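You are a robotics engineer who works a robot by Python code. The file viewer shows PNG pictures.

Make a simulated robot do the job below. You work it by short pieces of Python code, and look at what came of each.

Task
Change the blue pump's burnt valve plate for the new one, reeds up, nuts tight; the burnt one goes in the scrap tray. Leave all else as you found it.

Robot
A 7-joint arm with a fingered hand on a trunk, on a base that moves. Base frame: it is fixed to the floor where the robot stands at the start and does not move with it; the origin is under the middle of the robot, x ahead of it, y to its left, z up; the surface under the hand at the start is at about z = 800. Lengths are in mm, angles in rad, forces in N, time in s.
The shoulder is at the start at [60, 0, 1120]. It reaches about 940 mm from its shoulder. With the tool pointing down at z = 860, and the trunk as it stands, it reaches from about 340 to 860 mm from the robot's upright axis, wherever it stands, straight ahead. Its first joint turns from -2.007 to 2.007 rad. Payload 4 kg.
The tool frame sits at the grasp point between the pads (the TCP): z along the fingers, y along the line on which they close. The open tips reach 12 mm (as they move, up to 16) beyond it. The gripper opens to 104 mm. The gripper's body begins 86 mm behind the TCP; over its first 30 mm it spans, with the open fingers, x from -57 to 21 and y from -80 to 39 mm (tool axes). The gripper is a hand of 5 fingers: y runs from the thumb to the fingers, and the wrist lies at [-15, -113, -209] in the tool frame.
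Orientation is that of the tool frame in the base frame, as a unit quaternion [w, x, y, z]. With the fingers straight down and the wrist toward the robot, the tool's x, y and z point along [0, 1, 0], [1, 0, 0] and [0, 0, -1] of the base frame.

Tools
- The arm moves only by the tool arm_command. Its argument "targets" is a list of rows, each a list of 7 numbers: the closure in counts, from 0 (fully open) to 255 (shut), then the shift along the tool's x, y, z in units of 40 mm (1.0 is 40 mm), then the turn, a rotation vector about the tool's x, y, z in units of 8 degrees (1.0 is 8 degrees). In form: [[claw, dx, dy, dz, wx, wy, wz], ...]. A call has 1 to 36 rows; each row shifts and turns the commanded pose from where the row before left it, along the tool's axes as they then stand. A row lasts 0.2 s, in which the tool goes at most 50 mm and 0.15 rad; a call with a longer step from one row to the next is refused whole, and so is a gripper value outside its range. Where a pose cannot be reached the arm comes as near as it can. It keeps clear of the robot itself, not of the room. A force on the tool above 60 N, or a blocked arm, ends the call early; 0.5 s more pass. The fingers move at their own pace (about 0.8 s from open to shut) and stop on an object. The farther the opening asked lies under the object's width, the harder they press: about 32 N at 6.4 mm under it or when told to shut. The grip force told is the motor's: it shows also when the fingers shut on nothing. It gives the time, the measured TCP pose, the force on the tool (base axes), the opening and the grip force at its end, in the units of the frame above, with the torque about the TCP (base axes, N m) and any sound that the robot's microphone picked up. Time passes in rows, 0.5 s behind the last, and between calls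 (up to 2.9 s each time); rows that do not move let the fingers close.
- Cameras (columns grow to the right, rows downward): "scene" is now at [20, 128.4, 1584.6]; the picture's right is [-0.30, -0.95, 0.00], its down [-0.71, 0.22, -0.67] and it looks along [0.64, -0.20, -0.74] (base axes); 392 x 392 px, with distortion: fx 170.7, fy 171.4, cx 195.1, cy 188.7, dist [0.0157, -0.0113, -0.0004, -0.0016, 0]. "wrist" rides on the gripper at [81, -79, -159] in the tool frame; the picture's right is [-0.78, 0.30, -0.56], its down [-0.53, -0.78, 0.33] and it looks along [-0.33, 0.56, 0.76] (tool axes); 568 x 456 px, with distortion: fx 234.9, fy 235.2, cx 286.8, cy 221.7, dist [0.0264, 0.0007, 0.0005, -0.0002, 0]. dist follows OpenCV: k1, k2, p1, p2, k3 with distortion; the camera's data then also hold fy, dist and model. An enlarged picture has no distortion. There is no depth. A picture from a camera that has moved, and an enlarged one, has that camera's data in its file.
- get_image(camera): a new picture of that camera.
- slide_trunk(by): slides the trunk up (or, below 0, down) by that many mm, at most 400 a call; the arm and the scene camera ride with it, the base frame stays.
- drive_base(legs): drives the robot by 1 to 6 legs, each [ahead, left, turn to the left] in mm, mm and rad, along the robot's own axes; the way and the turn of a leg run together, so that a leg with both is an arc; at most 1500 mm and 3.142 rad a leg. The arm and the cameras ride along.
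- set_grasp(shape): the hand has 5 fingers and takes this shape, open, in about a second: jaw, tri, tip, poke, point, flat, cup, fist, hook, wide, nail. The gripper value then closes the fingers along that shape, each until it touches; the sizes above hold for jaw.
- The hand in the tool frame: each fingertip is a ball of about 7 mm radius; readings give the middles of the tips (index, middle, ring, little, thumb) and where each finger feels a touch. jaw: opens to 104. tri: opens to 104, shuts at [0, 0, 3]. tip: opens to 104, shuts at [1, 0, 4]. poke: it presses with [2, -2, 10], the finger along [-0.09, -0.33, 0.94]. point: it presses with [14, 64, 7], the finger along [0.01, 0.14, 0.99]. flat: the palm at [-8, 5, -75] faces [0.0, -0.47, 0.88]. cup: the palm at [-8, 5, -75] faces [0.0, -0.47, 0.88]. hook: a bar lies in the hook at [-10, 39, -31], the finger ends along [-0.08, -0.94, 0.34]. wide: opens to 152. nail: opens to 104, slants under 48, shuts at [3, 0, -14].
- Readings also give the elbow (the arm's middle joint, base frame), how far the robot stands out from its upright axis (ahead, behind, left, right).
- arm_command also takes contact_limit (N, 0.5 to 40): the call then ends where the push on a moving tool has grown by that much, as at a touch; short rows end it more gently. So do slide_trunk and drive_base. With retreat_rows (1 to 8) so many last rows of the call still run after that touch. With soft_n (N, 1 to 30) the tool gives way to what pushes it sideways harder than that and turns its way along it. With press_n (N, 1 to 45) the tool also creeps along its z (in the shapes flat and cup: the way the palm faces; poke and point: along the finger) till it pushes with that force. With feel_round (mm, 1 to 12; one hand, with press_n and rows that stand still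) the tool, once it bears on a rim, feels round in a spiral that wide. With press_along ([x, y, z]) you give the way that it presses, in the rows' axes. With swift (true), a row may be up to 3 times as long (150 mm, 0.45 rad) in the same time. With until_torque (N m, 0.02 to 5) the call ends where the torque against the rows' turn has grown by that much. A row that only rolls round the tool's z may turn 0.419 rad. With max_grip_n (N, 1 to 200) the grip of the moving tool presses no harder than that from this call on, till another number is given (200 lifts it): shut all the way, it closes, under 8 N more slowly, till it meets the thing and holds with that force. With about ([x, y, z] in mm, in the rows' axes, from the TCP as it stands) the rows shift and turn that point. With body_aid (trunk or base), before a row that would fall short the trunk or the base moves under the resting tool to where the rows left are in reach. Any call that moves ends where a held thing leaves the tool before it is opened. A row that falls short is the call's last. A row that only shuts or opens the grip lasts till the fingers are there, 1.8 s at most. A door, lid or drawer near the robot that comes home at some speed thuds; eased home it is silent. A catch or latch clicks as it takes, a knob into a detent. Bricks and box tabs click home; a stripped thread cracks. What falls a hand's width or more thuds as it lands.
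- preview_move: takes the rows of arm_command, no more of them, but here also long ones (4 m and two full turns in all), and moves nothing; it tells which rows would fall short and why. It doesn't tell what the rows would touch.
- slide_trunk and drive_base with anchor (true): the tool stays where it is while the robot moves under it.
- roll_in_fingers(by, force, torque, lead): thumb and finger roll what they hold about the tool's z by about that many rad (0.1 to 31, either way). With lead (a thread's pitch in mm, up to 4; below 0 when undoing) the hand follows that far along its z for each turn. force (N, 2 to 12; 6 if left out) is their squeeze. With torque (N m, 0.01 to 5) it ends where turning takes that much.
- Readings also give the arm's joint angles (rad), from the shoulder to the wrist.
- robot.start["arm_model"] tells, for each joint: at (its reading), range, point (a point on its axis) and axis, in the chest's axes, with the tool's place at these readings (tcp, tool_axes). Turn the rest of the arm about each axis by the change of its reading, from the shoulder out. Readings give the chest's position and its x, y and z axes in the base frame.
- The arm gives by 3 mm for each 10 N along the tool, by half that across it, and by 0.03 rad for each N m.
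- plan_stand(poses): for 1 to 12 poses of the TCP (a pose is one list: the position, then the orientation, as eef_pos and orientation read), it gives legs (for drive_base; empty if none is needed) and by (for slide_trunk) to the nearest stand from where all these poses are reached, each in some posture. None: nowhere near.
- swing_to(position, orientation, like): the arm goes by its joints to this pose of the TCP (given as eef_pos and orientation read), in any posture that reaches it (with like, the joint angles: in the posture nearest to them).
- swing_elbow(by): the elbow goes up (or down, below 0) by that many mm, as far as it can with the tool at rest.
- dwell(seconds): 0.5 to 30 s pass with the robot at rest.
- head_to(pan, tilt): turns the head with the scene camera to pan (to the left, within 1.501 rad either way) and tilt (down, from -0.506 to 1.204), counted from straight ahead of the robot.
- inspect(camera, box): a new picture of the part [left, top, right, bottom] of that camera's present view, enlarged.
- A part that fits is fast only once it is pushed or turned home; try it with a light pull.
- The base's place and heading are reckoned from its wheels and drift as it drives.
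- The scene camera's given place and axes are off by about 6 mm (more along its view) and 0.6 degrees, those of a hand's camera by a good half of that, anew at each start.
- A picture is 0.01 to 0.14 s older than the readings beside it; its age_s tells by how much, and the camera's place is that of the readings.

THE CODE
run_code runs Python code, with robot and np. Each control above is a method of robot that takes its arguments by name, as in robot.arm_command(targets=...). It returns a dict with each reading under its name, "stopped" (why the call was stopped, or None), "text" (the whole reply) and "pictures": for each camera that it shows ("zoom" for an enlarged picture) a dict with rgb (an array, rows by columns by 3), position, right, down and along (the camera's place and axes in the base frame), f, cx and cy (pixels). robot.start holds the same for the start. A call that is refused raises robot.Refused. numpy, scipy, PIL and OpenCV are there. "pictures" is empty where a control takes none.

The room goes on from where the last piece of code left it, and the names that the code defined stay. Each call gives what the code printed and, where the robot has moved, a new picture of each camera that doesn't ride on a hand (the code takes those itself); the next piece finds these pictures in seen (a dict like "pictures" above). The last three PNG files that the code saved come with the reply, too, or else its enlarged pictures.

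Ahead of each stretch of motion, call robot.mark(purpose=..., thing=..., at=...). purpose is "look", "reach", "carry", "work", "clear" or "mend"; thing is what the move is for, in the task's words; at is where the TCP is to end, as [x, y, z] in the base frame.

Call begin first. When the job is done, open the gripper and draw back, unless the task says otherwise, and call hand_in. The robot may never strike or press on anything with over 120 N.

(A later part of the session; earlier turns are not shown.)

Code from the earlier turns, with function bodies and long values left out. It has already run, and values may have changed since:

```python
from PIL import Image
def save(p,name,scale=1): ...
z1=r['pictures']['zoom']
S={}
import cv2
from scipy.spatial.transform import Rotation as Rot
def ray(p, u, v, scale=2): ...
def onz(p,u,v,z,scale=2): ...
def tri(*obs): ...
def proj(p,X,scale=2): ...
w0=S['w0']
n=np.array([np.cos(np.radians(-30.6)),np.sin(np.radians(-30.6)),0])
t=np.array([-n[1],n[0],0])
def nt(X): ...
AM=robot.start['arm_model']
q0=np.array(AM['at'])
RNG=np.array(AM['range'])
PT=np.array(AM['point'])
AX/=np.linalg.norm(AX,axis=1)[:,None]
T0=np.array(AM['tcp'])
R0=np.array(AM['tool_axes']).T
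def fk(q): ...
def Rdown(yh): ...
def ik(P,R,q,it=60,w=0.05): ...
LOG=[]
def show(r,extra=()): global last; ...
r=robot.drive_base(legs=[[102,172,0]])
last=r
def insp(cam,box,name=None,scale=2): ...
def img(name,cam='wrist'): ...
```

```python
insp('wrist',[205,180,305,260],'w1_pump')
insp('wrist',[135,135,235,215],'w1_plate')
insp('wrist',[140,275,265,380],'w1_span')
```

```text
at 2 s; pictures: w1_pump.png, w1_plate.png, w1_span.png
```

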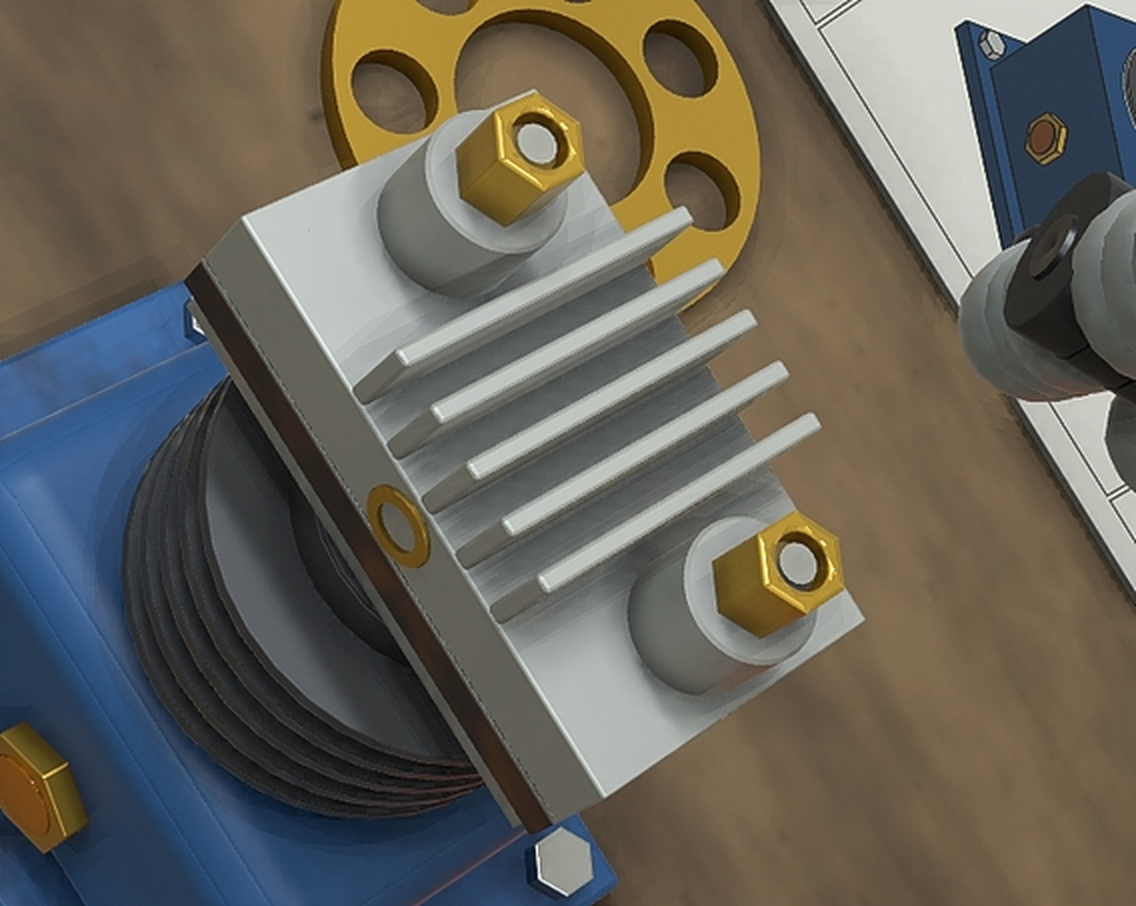

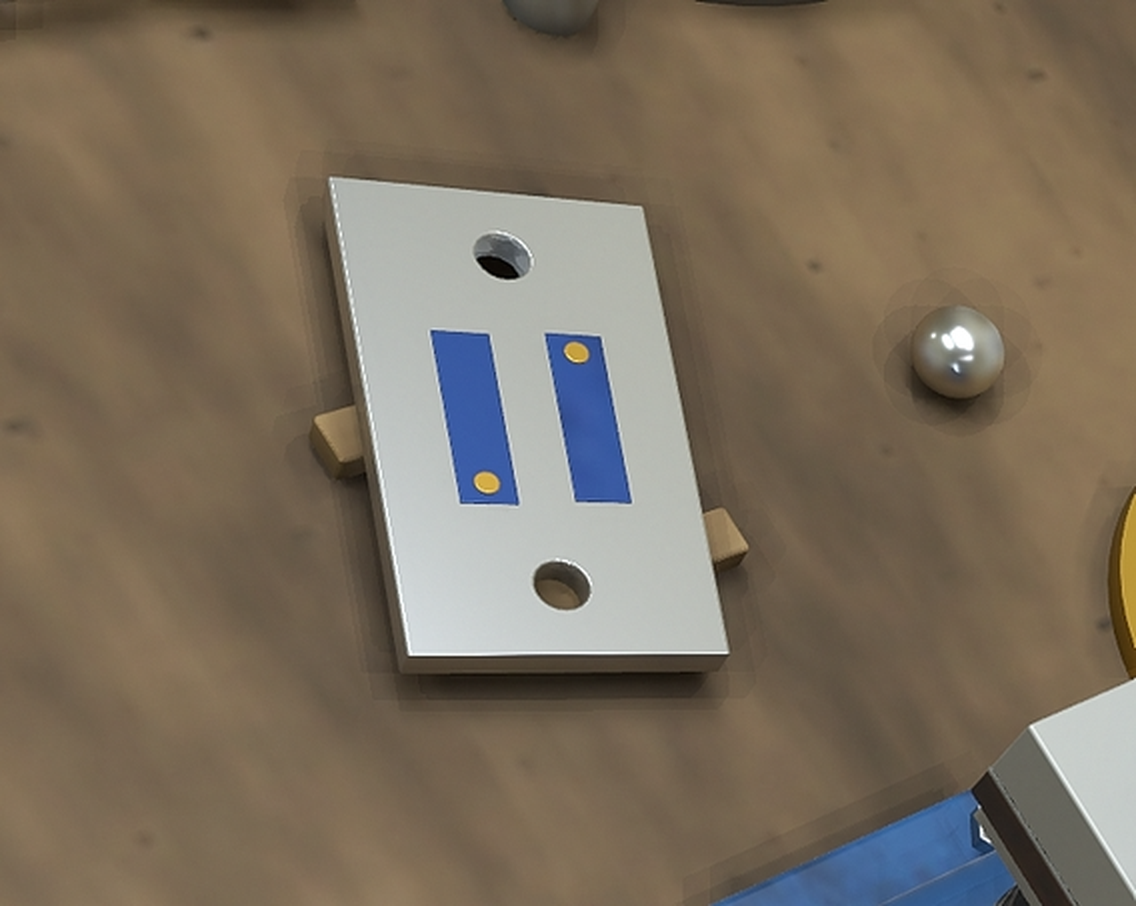

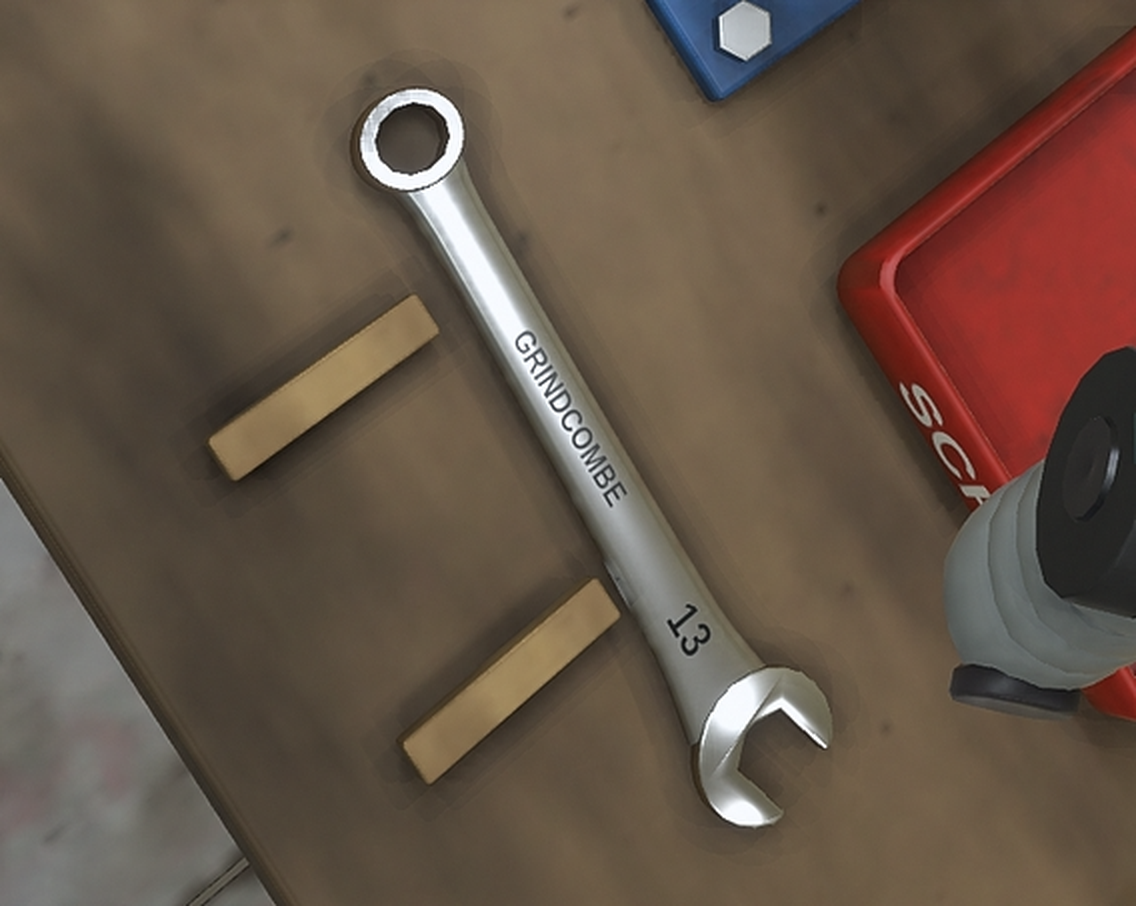

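```python
def T2(nm,a,b,pa,pb):
    X,e=tri((S[a],*pa),(S[b],*pb)); print(nm,X,nt(X),e); return X
G={}
for nm,pa,pb in [('nutL',(488,198),(539,142)),('nutR',(726,581),(801,563)),('hFL',(232,286),(244,217)),('hFR',(562,813),(604,797)),('hBR',(849,748),(864,620)),
  ('fin1F',(352,372),(400,355)),('fin5F',(483,578),(541,580)),('fin5B',(791,546),(820,426)),('fin1B',(671,344),(685,207)),('hFLb',(216,359),(203,262)),('hFRb',(538,871),(552,825)),('plFLb',(209,393),(184,283)),('nutRbot',(708,674),(762,637)),('nutRtop',(725,619),(808,615))]:
    G[nm]=T2(nm,'w0_pump','w1_pump',pa,pb)
for nm,pa,pb in [('h1',(541,275),(503,255)),('h2',(592,623),(562,584)),('c1',(325,156),(330,178)),('c2',(727,259),(643,207)),('c3',(802,733),(728,653)),('c4',(387,658),(408,655)),('c3b',(797,762),(720,671)),('stickA',(298,415),(313,419)),('stickB',(845,650),(748,548))]:
    G[nm]=T2(nm,'w0_plate','w1_plate',pa,pb)
for nm,pa,pb in [('ring',(436,147),(412,139)),('jawtip1',(843,742),(829,748)),('jawtip2',(785,795),(782,813)),('jawc',(792,702),(780,709)),('s1a',(204,367),(208,441)),('s1b',(431,282),(417,294)),('s1c',(454,320),(439,329)),('s2a',(389,659),(402,741)),('s2b',(605,554),(597,578)),('s2c',(626,589),(620,616)),('G',(545,345),(527,343)),('13',(700,615),(688,630)),('bolt',(792,114),(745,31))]:
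    G[nm]=T2(nm,'w0_span','w1_span',pa,pb)
insp('wrist',[175,280,197,300],'w1_ring')
```

```text
nutL [707.56  45.53 995.27] [585.85 399.37 995.27] [0.19, 0.19]
nutR [674.93 -12.98 994.49] [587.54 332.4  994.49] [0.15, 0.15]
hFL [691.31  70.61 963.86] [559.09 412.68 963.86] [0.48, 0.48]
hFR [645.45 -11.49 962.47] [561.41 318.68 962.47] [0.2, 0.2]
hBR [692.55 -38.27 963.28] [615.59 319.59 963.28] [0.26, 0.26]
fin1F [676.72  45.63 979.83] [559.26 383.75 979.83] [0.3, 0.3]
fin5F [659.95  14.59 978.96] [560.62 348.5  978.96] [0.14, 0.14]
fin5B [706.91 -13.91 978.22] [615.55 347.87 978.22] [0.41, 0.41]
fin1B [725.32  18.97 979.26] [614.65 385.55 979.26] [0.13, 0.13]
hFLb [691.08  70.69 948.48] [558.86 412.63 948.48] [0.38, 0.38]
hFRb [645.38 -11.63 946.65] [561.43 318.52 946.65] [0.03, 0.03]
plFLb [691.    70.7  940.97] [558.78 412.6  940.97] [0.31, 0.31]
nutRbot [670.07 -17.21 980.77] [585.52 326.28 980.77] [0.07, 0.07]
nutRtop [668.1  -16.42 995.05] [583.42 325.95 995.05] [0.29, 0.29]
h1 [802.42 182.36 824.03] [597.85 565.43 824.03] [0.63, 0.63]
h2 [750.84 140.11 823.04] [574.95 502.8  823.04] [0.51, 0.51]
c1 [795.23 211.73 824.15] [576.71 587.05 824.15] [0.59, 0.59]
c2 [830.06 169.44 824.1 ] [628.22 568.38 824.1 ] [0.51, 0.51]
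c3 [757.82 110.4  822.37] [596.09 480.79 822.37] [0.42, 0.42]
c4 [722.5  152.66 823.24] [544.18 499.18 823.24] [0.53, 0.53]
c3b [756.84 109.86 816.76] [595.52 479.82 816.76] [0.46, 0.46]
stickA [756.51 189.41 815.48] [554.74 548.13 815.48] [0.35, 0.35]
stickB [784.44 118.61 814.19] [614.82 501.4  814.19] [0.59, 0.59]
ring [574.32  34.84 813.79] [476.61 322.34 813.79] [0.58, 0.58]
jawtip1 [ 501.97 -105.9   807.62] [485.97 164.37 807.62] [0.31, 0.31]
jawtip2 [ 487.58 -101.88  804.99] [471.54 160.51 804.99] [1.03, 1.03]
jawc [505.04 -92.06 807.24] [481.58 177.85 807.24] [0.57, 0.57]
s1a [510.91  39.53 809.67] [419.64 294.1  809.67] [0.6, 0.6]
s1b [548.38  18.24 811.23] [462.73 294.85 811.23] [0.8, 0.8]
s1c [544.43  10.39 808.49] [463.33 286.08 808.49] [0.85, 0.85]
s2a [476.89 -21.1  807.14] [421.22 224.59 807.14] [0.78, 0.78]
s2b [514.35 -42.36 809.97] [464.28 225.37 809.97] [0.59, 0.59]
s2c [509.62 -50.02 810.62] [464.12 216.37 810.62] [0.59, 0.59]
G [548.56  -6.96 810.31] [475.71 273.25 810.31] [0.77, 0.77]
13 [512.1  -65.44 809.18] [474.1  204.35 809.18] [0.4, 0.4]
bolt [624.64 -17.75 817.92] [546.69 302.69 817.92] [0.51, 0.51]
at 2 s; pictures: w1_ring.png
```

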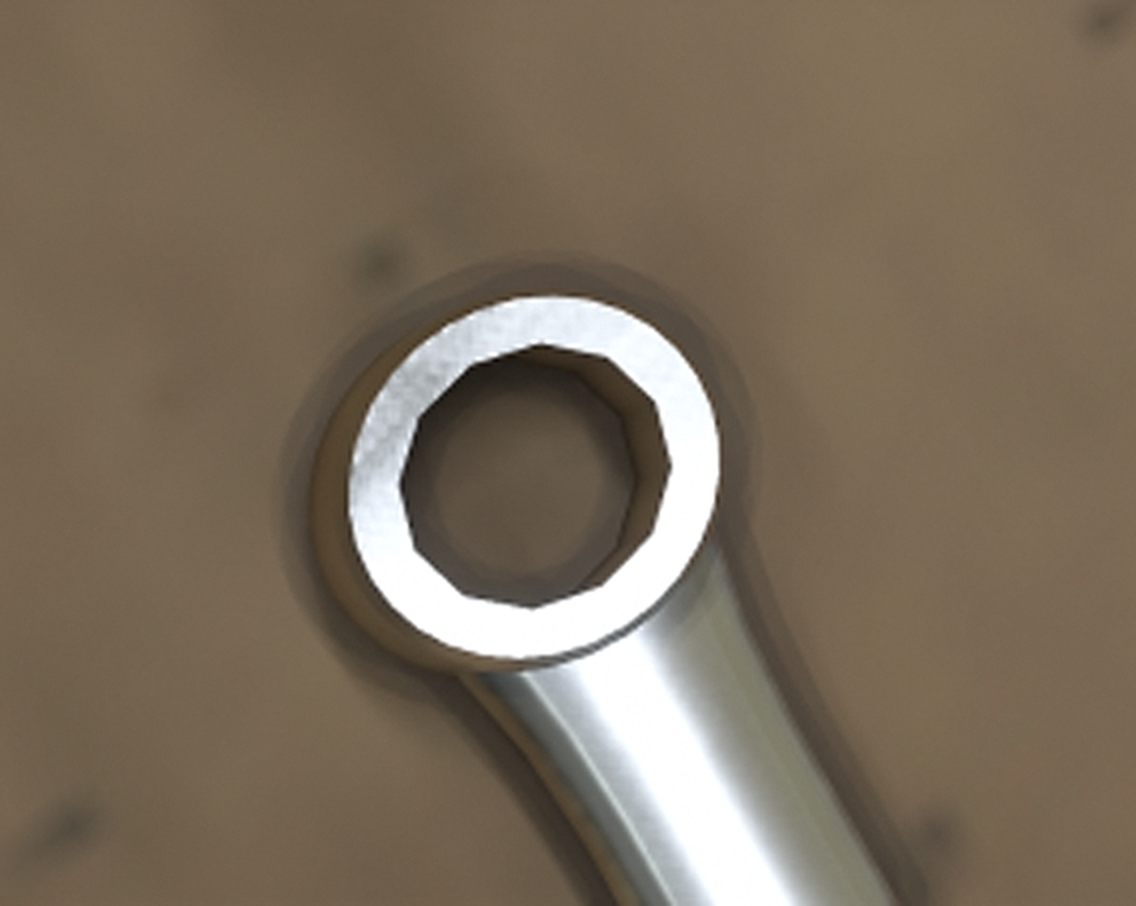

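```python
pts=[(541,344),(608,356),(655,401),(672,466),(654,532),(603,586),(534,609),(464,595),(415,549),(400,484),(419,417),(472,364)]
P=np.array([onz(S['w1_ring'],u,v,812) for u,v in pts]); c=P.mean(0); print(c,np.linalg.norm(P-c,axis=1),np.degrees(np.arctan2(*(P-c)[:,1::-1].T)))
print([np.linalg.norm(onz(S['w1_ring'],u,v,812)-c) for u,v in[(552,295),(720,455),(520,659),(349,495)]])
def topview(p,center,z,half=25,res=0.05,name='top.png',R=None):
    N=int(2*half/res); a=(np.arange(N)+0.5)*res-half
    U,V=np.meshgrid(a,a)
    # picture up = +x(base), left = +y
    ex,ey=(np.array([1.,0,0]),np.array([0,1.,0])) if R is None else R
    X=np.array([center[0],center[1],z])+(-V[...,None])*ex+(-U[...,None])*ey
    uv=proj(p,X.reshape(-1,3),1).reshape(N,N,2).astype(np.float32)
    im=cv2.remap(p['rgb'],uv[...,0],uv[...,1],cv2.INTER_CUBIC)
    if name: Image.fromarray(im).save(name)
    return im
insp('wrist',[205,340,245,376],'w1_jaw')
insp('wrist',[258,218,288,243],'w1_nutR')
insp('wrist',[236,183,266,207],'w1_nutL')
a=topview(S['w1_jaw'],[500,-95],808,25,0.0625,None)
b=topview(S['w1_nutR'],G['nutR'],995,12.5,0.0625,None);c=topview(S['w1_nutL'],G['nutL'],995,12.5,0.0625,None)
Image.fromarray(np.hstack([a,np.vstack([c,b])])).save('top.png')
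```

```text
[575.3  34.1 812. ] [7.36 7.47 7.41 7.41 7.44 7.48 7.47 7.44 7.45 7.38 7.43 7.44] [  28.48   -1.27  -30.84  -61.21  -90.64 -121.22 -151.14  178.21  148.31  118.87   89.33   58.56]
[np.float64(10.130985964230172), np.float64(10.082123926490839), np.float64(10.200300561811316), np.float64(10.091862721992852)]
at 2 s; pictures: w1_nutR.png, w1_nutL.png, top.png
```

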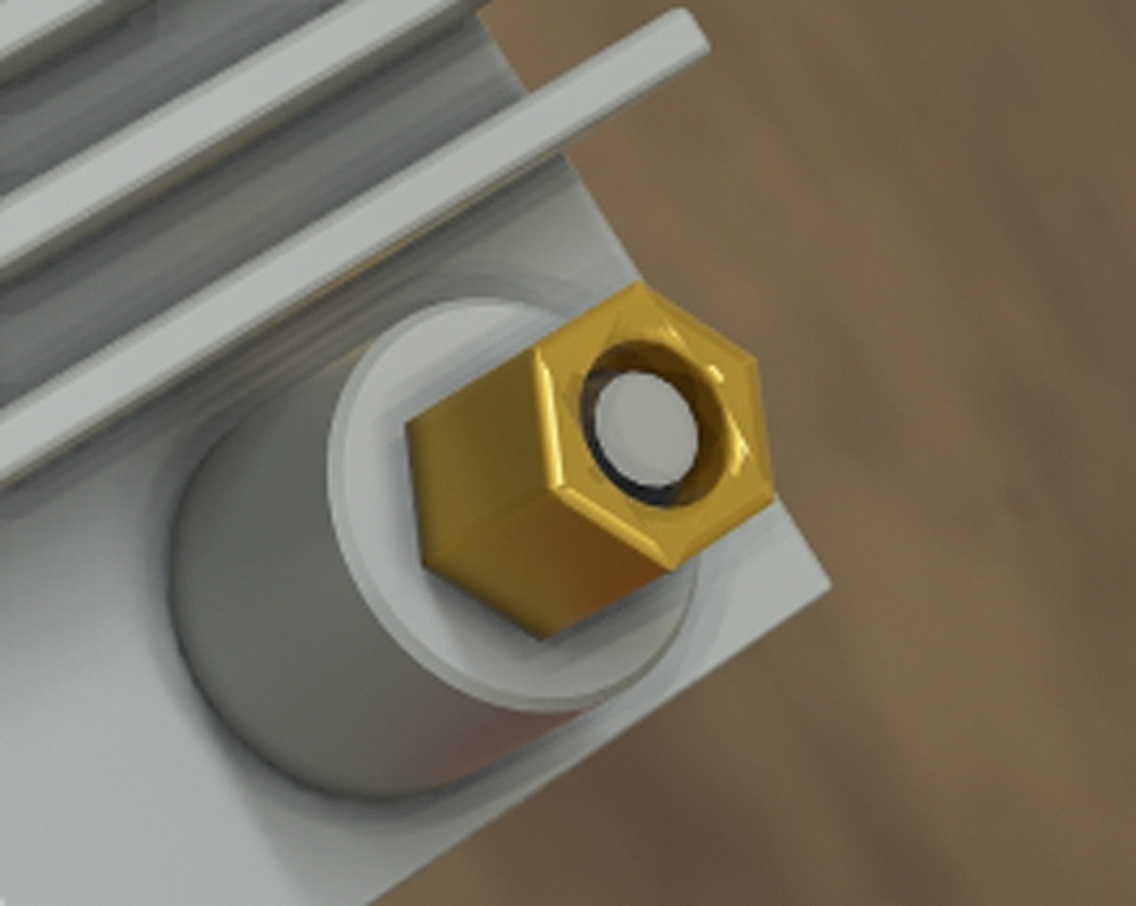

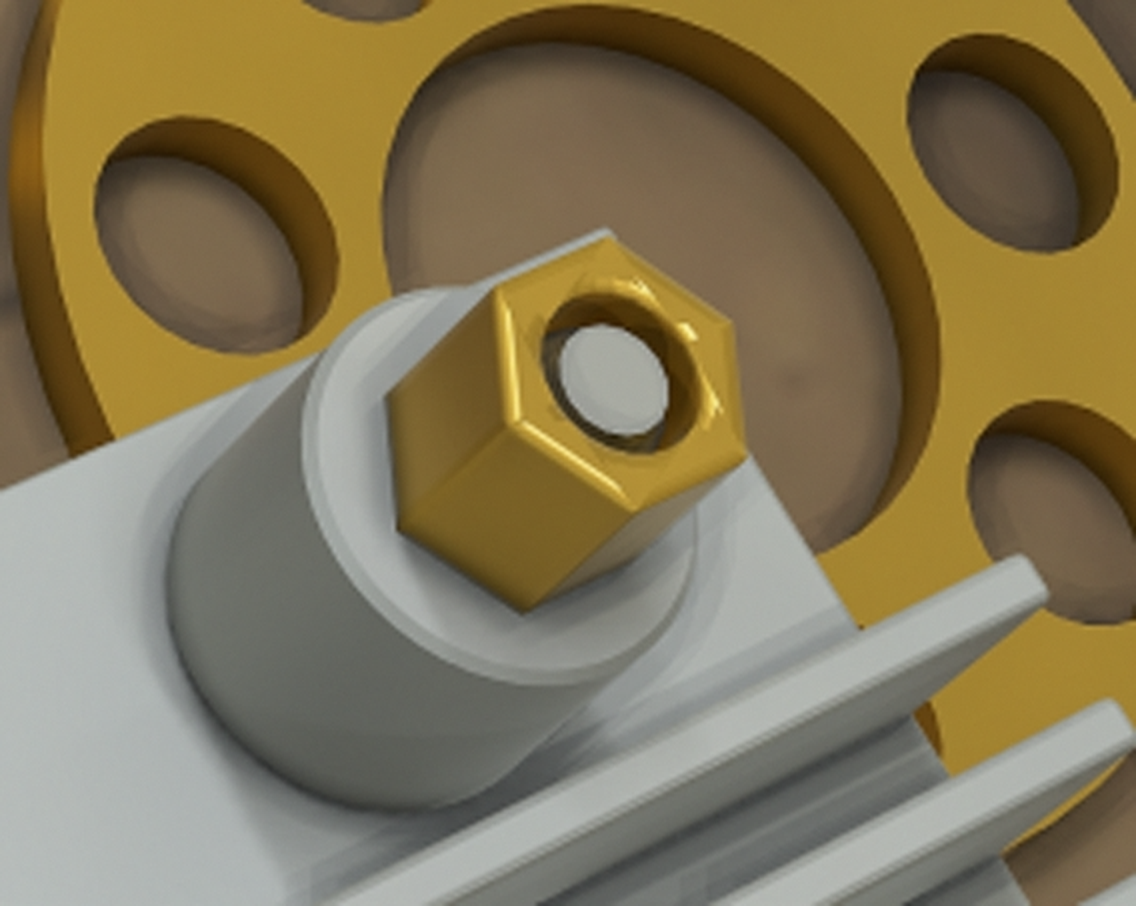

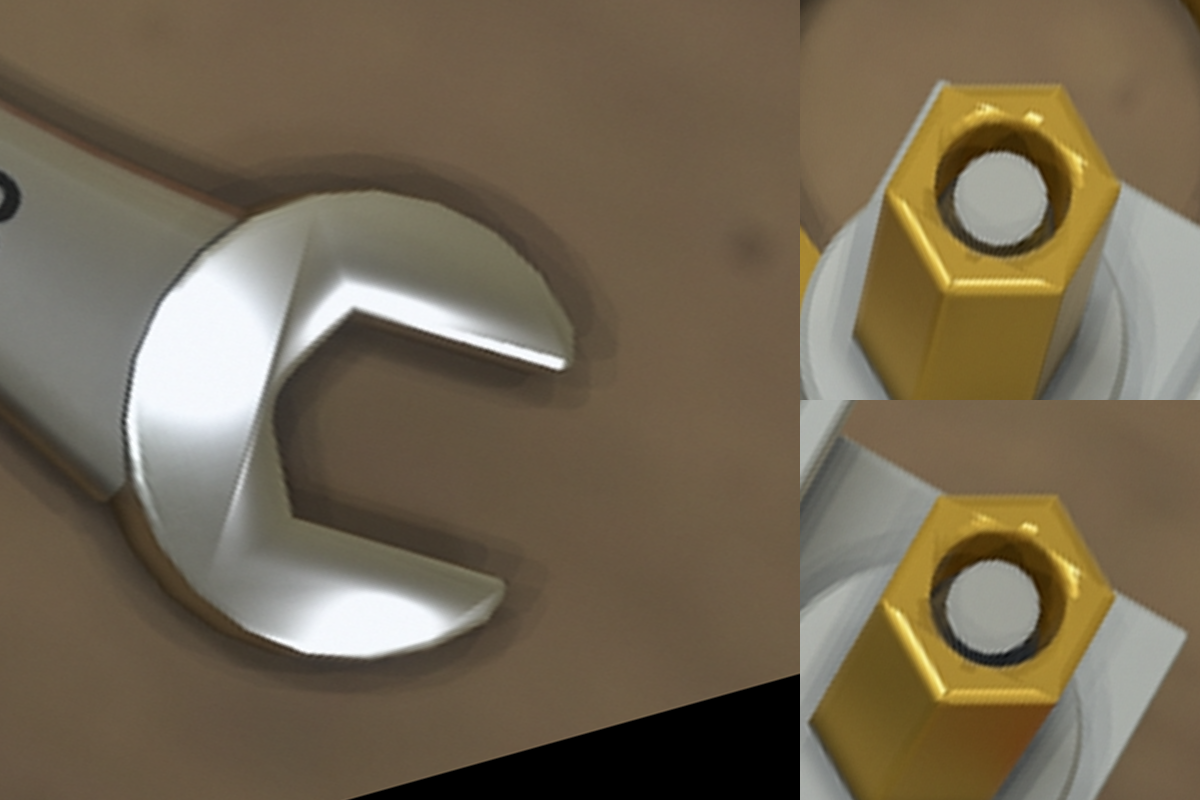

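```python
def Rq(q): return Rot.from_quat([q[1],q[2],q[3],q[0]]).as_matrix()
def pose(r=None):
    r=r or last; return np.array(r['eef_pos'],float),Rq(r['orientation'])
def yh(R): return np.degrees(np.arctan2(R[1,1],R[0,1]))
def cnt(w): return float(np.clip(255*(1-w/104.),0,255))
from scipy.interpolate import PchipInterpolator
def plan(wps,claw,start=None,v=45,w=0.13,nmin=2,ease=True):
    """wps: list of (P,R); claw: number or (c0,c1,f0,f1) ramp. Smooth path, rows in tool axes."""
    P0,Rs=start or pose()
    Ps=[P0]+[np.array(p,float) for p,_ in wps]; Rv=[np.zeros(3)]+[Rot.from_matrix(R@Rs.T).as_rotvec() for _,R in wps]
    Ps=np.array(Ps);Rv=np.array(Rv)
    d=np.maximum(np.linalg.norm(np.diff(Ps,axis=0),axis=1)/v,np.linalg.norm(np.diff(Rv,axis=0),axis=1)/w)+1e-6
    s=np.r_[0,np.cumsum(d)]; f=PchipInterpolator(s,np.c_[Ps,Rv]) if len(s)>2 else (lambda x: np.c_[Ps,Rv][0]+(np.c_[Ps,Rv][1]-np.c_[Ps,Rv][0])*(np.array(x)[:,None]/s[-1]))
    N=max(nmin,int(np.ceil(s[-1]*(1.25 if ease else 1))))
    while True:
        u=np.linspace(0,1,N+1)
        if ease:
            vel=np.minimum(1,np.minimum((np.arange(N)+0.7)/2.2,(N-1-np.arange(N)+0.6)/2.8)); u=np.r_[0,np.cumsum(vel)]/vel.sum()
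        Y=f(u*s[-1]); rows=[];ok=True;Pp,Rp=P0,Rs
        for i in range(1,N+1):
            Pn=Y[i,:3];Rn=Rot.from_rotvec(Y[i,3:]).as_matrix()@Rs
            dp=Rp.T@(Pn-Pp);dr=Rot.from_matrix(Rp.T@Rn).as_rotvec()
            if np.linalg.norm(dp)>min(49,v*1.1) or np.linalg.norm(dr)>min(0.148,w*1.1): ok=False;break
            if np.isscalar(claw): c=claw
            else: c=claw[0]+(claw[1]-claw[0])*np.clip((i/N-claw[2])/(claw[3]-claw[2]),0,1)
            rows.append([float(c)]+list(map(float,dp/40))+list(map(float,np.degrees(dr)/8))); Pp,Rp=Pn,Rn
        if ok: return rows
        N+=1
def rep(r):
    global last
    last=r; LOG.append({k:v for k,v in r.items() if k!='pictures'})
    P,R=pose(r)
    std={'stopped','text','pictures','clock','eef_pos','orientation','contact_force','ft_torque','width','grip_force','shape','fingertips','joint angles','elbow','trunk travel left (down, up)','robot x, y, heading','stands out','chest position','chest axes','head pan, tilt','taken'}
    print('t',r['clock'],'stop',r['stopped'],'P',P,'yh %.2f'%yh(R),'zax',np.round(R[:,2]*1000),'F',r['contact_force'],'T',r['ft_torque'],'w',r['width'],'g',r['grip_force'],{k:v for k,v in r.items() if k not in std})
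    print('   tips',r['fingertips'],'q',r['joint angles'],'chest',r['chest position'])
    return r
def go(wps,claw,start=None,v=45,w=0.13,nmin=2,ease=True,tail=0,**kw):
    rows=plan(wps,claw,start,v,w,nmin,ease); rows+= [[rows[-1][0],0,0,0,0,0,0]]*tail
    r=robot.arm_command(targets=rows,**kw); print(len(rows),'rows'); return rep(r)
robot.mark(purpose='reach',thing='right nut',at=[675,-13,993])
r=robot.set_grasp(shape='tip'); rep(r); print(r['text'])
w2=img('w2')
print(robot.preview_move(targets=plan([([675,-13,1040],Rdown(-30))],cnt(34)))['text'])
```

```text
t 2.9 stop None P [ 566.8   20.2 1126.3] yh -0.16 zax [   -3.     0. -1000.] F [-0.3, -0.1, 0.6] T [0.05, -0.02, -0.01] w 103.5 g 0.1 {}
   tips [[-1.0, 58.3, 2.8], [-9.1, -2.4, -45.7], [-24.8, -8.0, -52.4], [-37.3, -9.0, -56.5], [-0.1, -59.3, 1.3]] q [0.517, 0.026, 0.012, 1.939, 0.497, 0.654, -0.824] chest [103.3, 166.4, 1120.5]
clock: 2.9
eef_pos: [566.8, 20.2, 1126.3]
orientation: [-0.001, 0.708, 0.706, -0.001]
contact_force: [-0.3, -0.1, 0.6]
ft_torque: [0.05, -0.02, -0.01]
width: 103.5
grip_force: 0.1
shape: tip
fingertips: [[-1.0, 58.3, 2.8], [-9.1, -2.4, -45.7], [-24.8, -8.0, -52.4], [-37.3, -9.0, -56.5], [-0.1, -59.3, 1.3]]
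joint angles: [0.517, 0.026, 0.012, 1.939, 0.497, 0.654, -0.824]
elbow: [170.1, 161.9, 1471.5]
trunk travel left (down, up): [-700.0, 290.0]
robot x, y, heading: [101.1, 168.8, -0.002]
stands out: [532.0, 276.0, 276.0, 276.0]
chest position: [103.3, 166.4, 1120.5]
chest axes: [[1.0, -0.0024, -0.0007], [0.0024, 1.0, -0.0003], [0.0007, 0.0003, 1.0]]
head pan, tilt: [-0.305, 0.84]
every row is in reach
fingertips at the last pose, as now bent (base frame): [[725.0, -43.0, 1037.0], [667.0, -20.0, 1086.0], [656.0, -32.0, 1091.0], [648.0, -41.0, 1095.0], [623.0, 16.0, 1037.0]]
at 3 s; pictures: scene, w2.png
```

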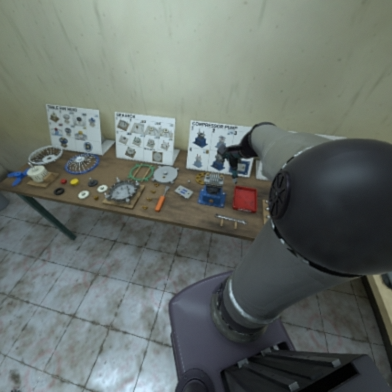

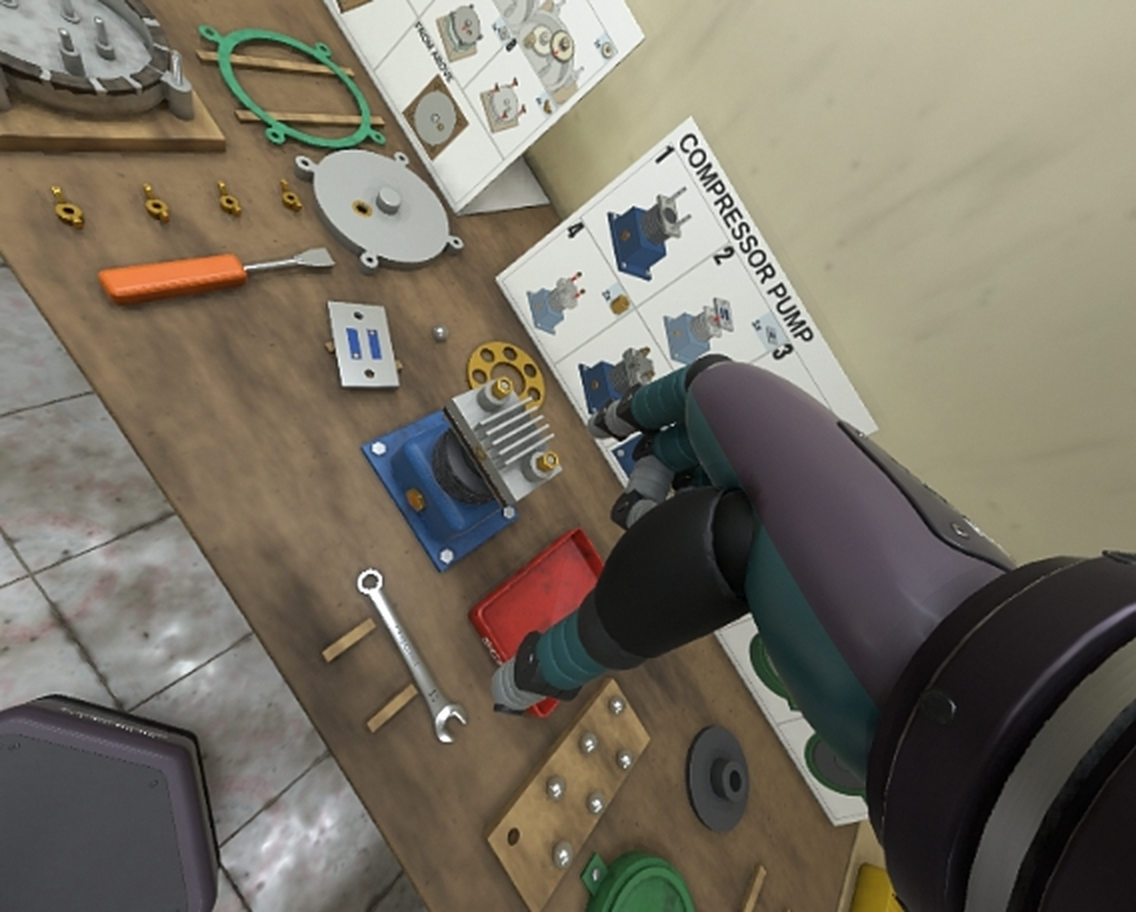

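```python
go([([675,-13,1025],Rdown(-60))],(0,cnt(30),0,0.8))
w3=img('w3')
def box(name,X,half,p=None):
    p=p or S[name.split('_')[0]]; u,v=proj(p,X,1)[0]; hh=half*0.8
    return insp('wrist',[round(u-half),round(v-hh),round(u+half),round(v+hh)],name)
box('w3_pump',[690,15,975],85); box('w3_nutR',[675,-13,1005],45)
```

```text
11 rows
t 6.2 stop None P [ 674.6  -14.5 1023.5] yh -59.87 zax [   -1.    -2. -1000.] F [0.0, -0.5, -0.7] T [0.02, -0.01, 0.02] w 28.4 g 0.0 {"joints allow a turn about the tool's z of": [2.094, -3.316]}
   tips [[-0.4, 21.4, 3.8], [-8.8, -4.3, -47.7], [-25.0, -7.0, -54.9], [-36.7, -8.2, -61.0], [0.1, -22.4, 2.7]] q [-0.154, 0.517, -0.466, 1.695, -0.456, 0.571, 1.171] chest [104.2, 166.6, 1120.4]
at 6 s; pictures: scene, w3.png, w3_pump.png, w3_nutR.png
```

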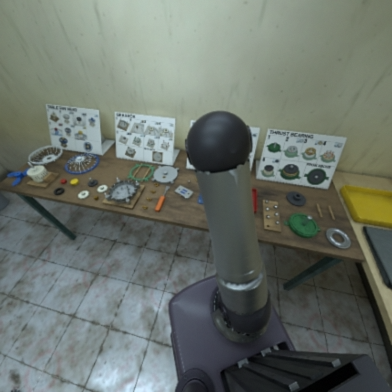

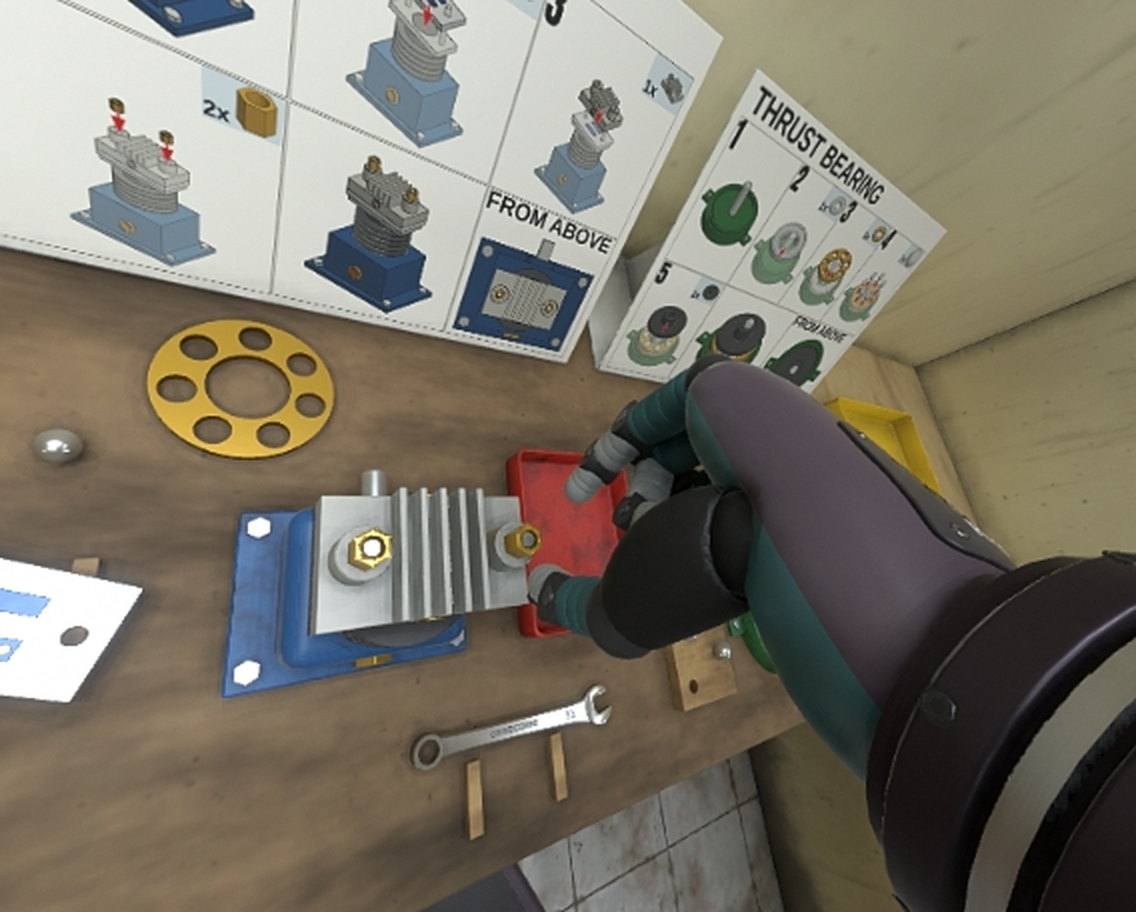

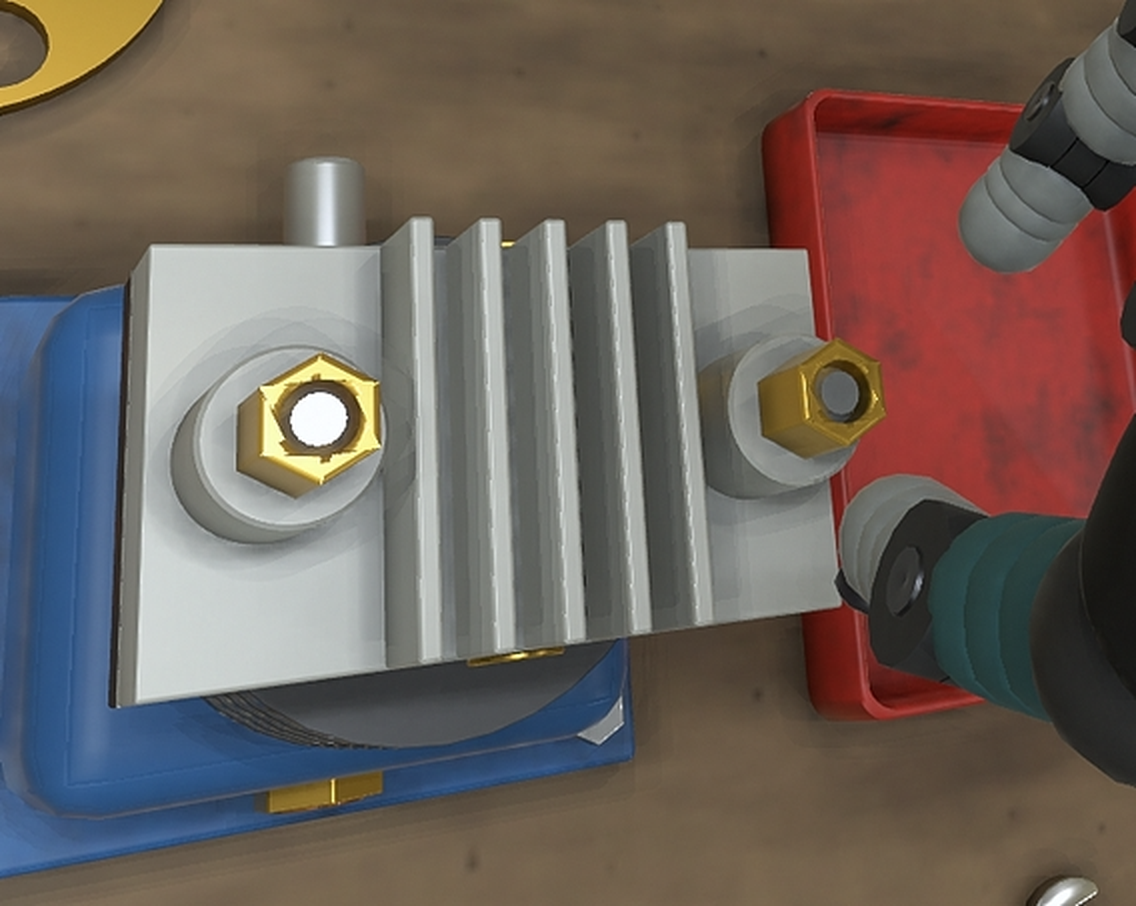

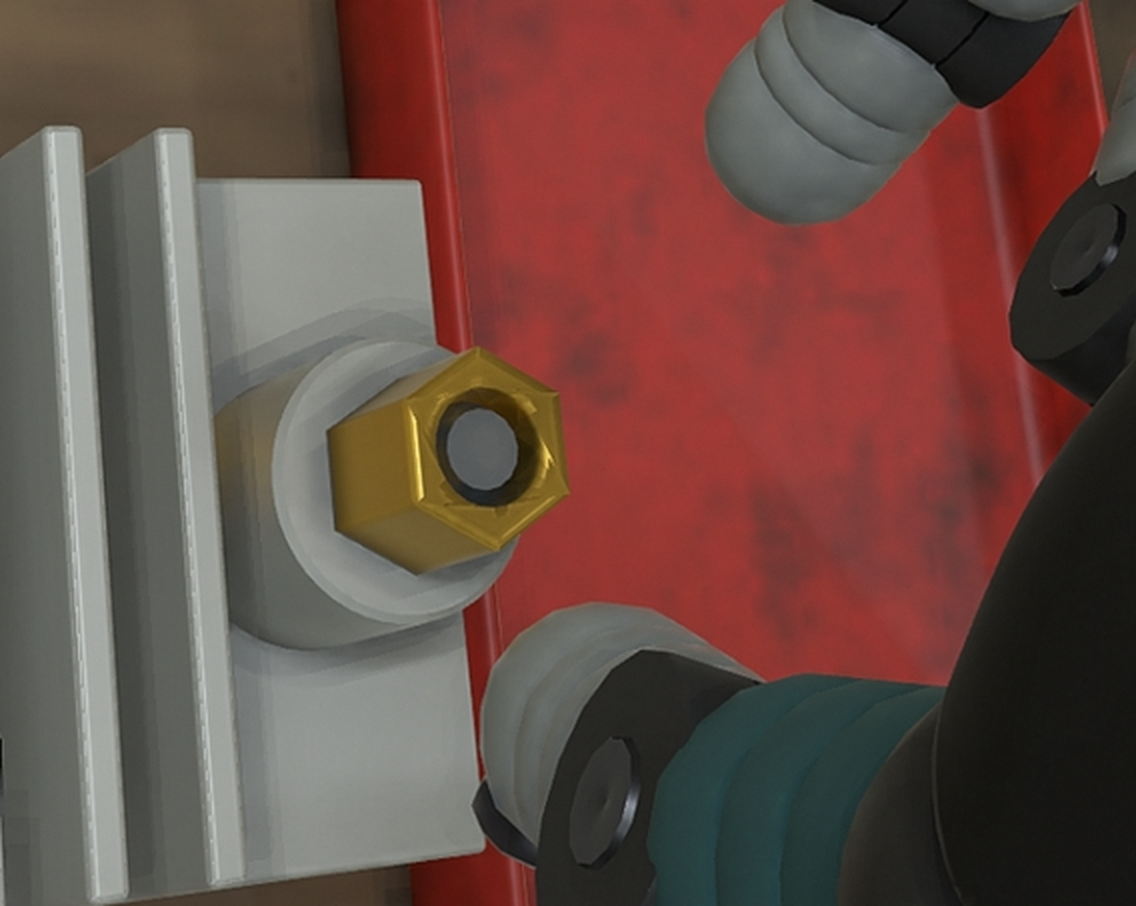

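```python
P,R=pose(); print('index',proj(S['w3_nutR'],P+R@np.array(last['fingertips'][0])),'thumb',proj(S['w3_nutR'],P+R@np.array(last['fingertips'][4])), 'r px',S['w3_nutR']['f']*2*7/205)
insp('wrist',[195,325,320,425],'w3_span'); insp('wrist',[0,265,140,365],'w3_plate'); box('w3_nutL',[707,45,990],40)
```

```text
index [[804.47 137.02]] thumb [[598.65 729.39]] r px 101.37365853658538
at 6 s; pictures: w3_span.png, w3_plate.png, w3_nutL.png
```

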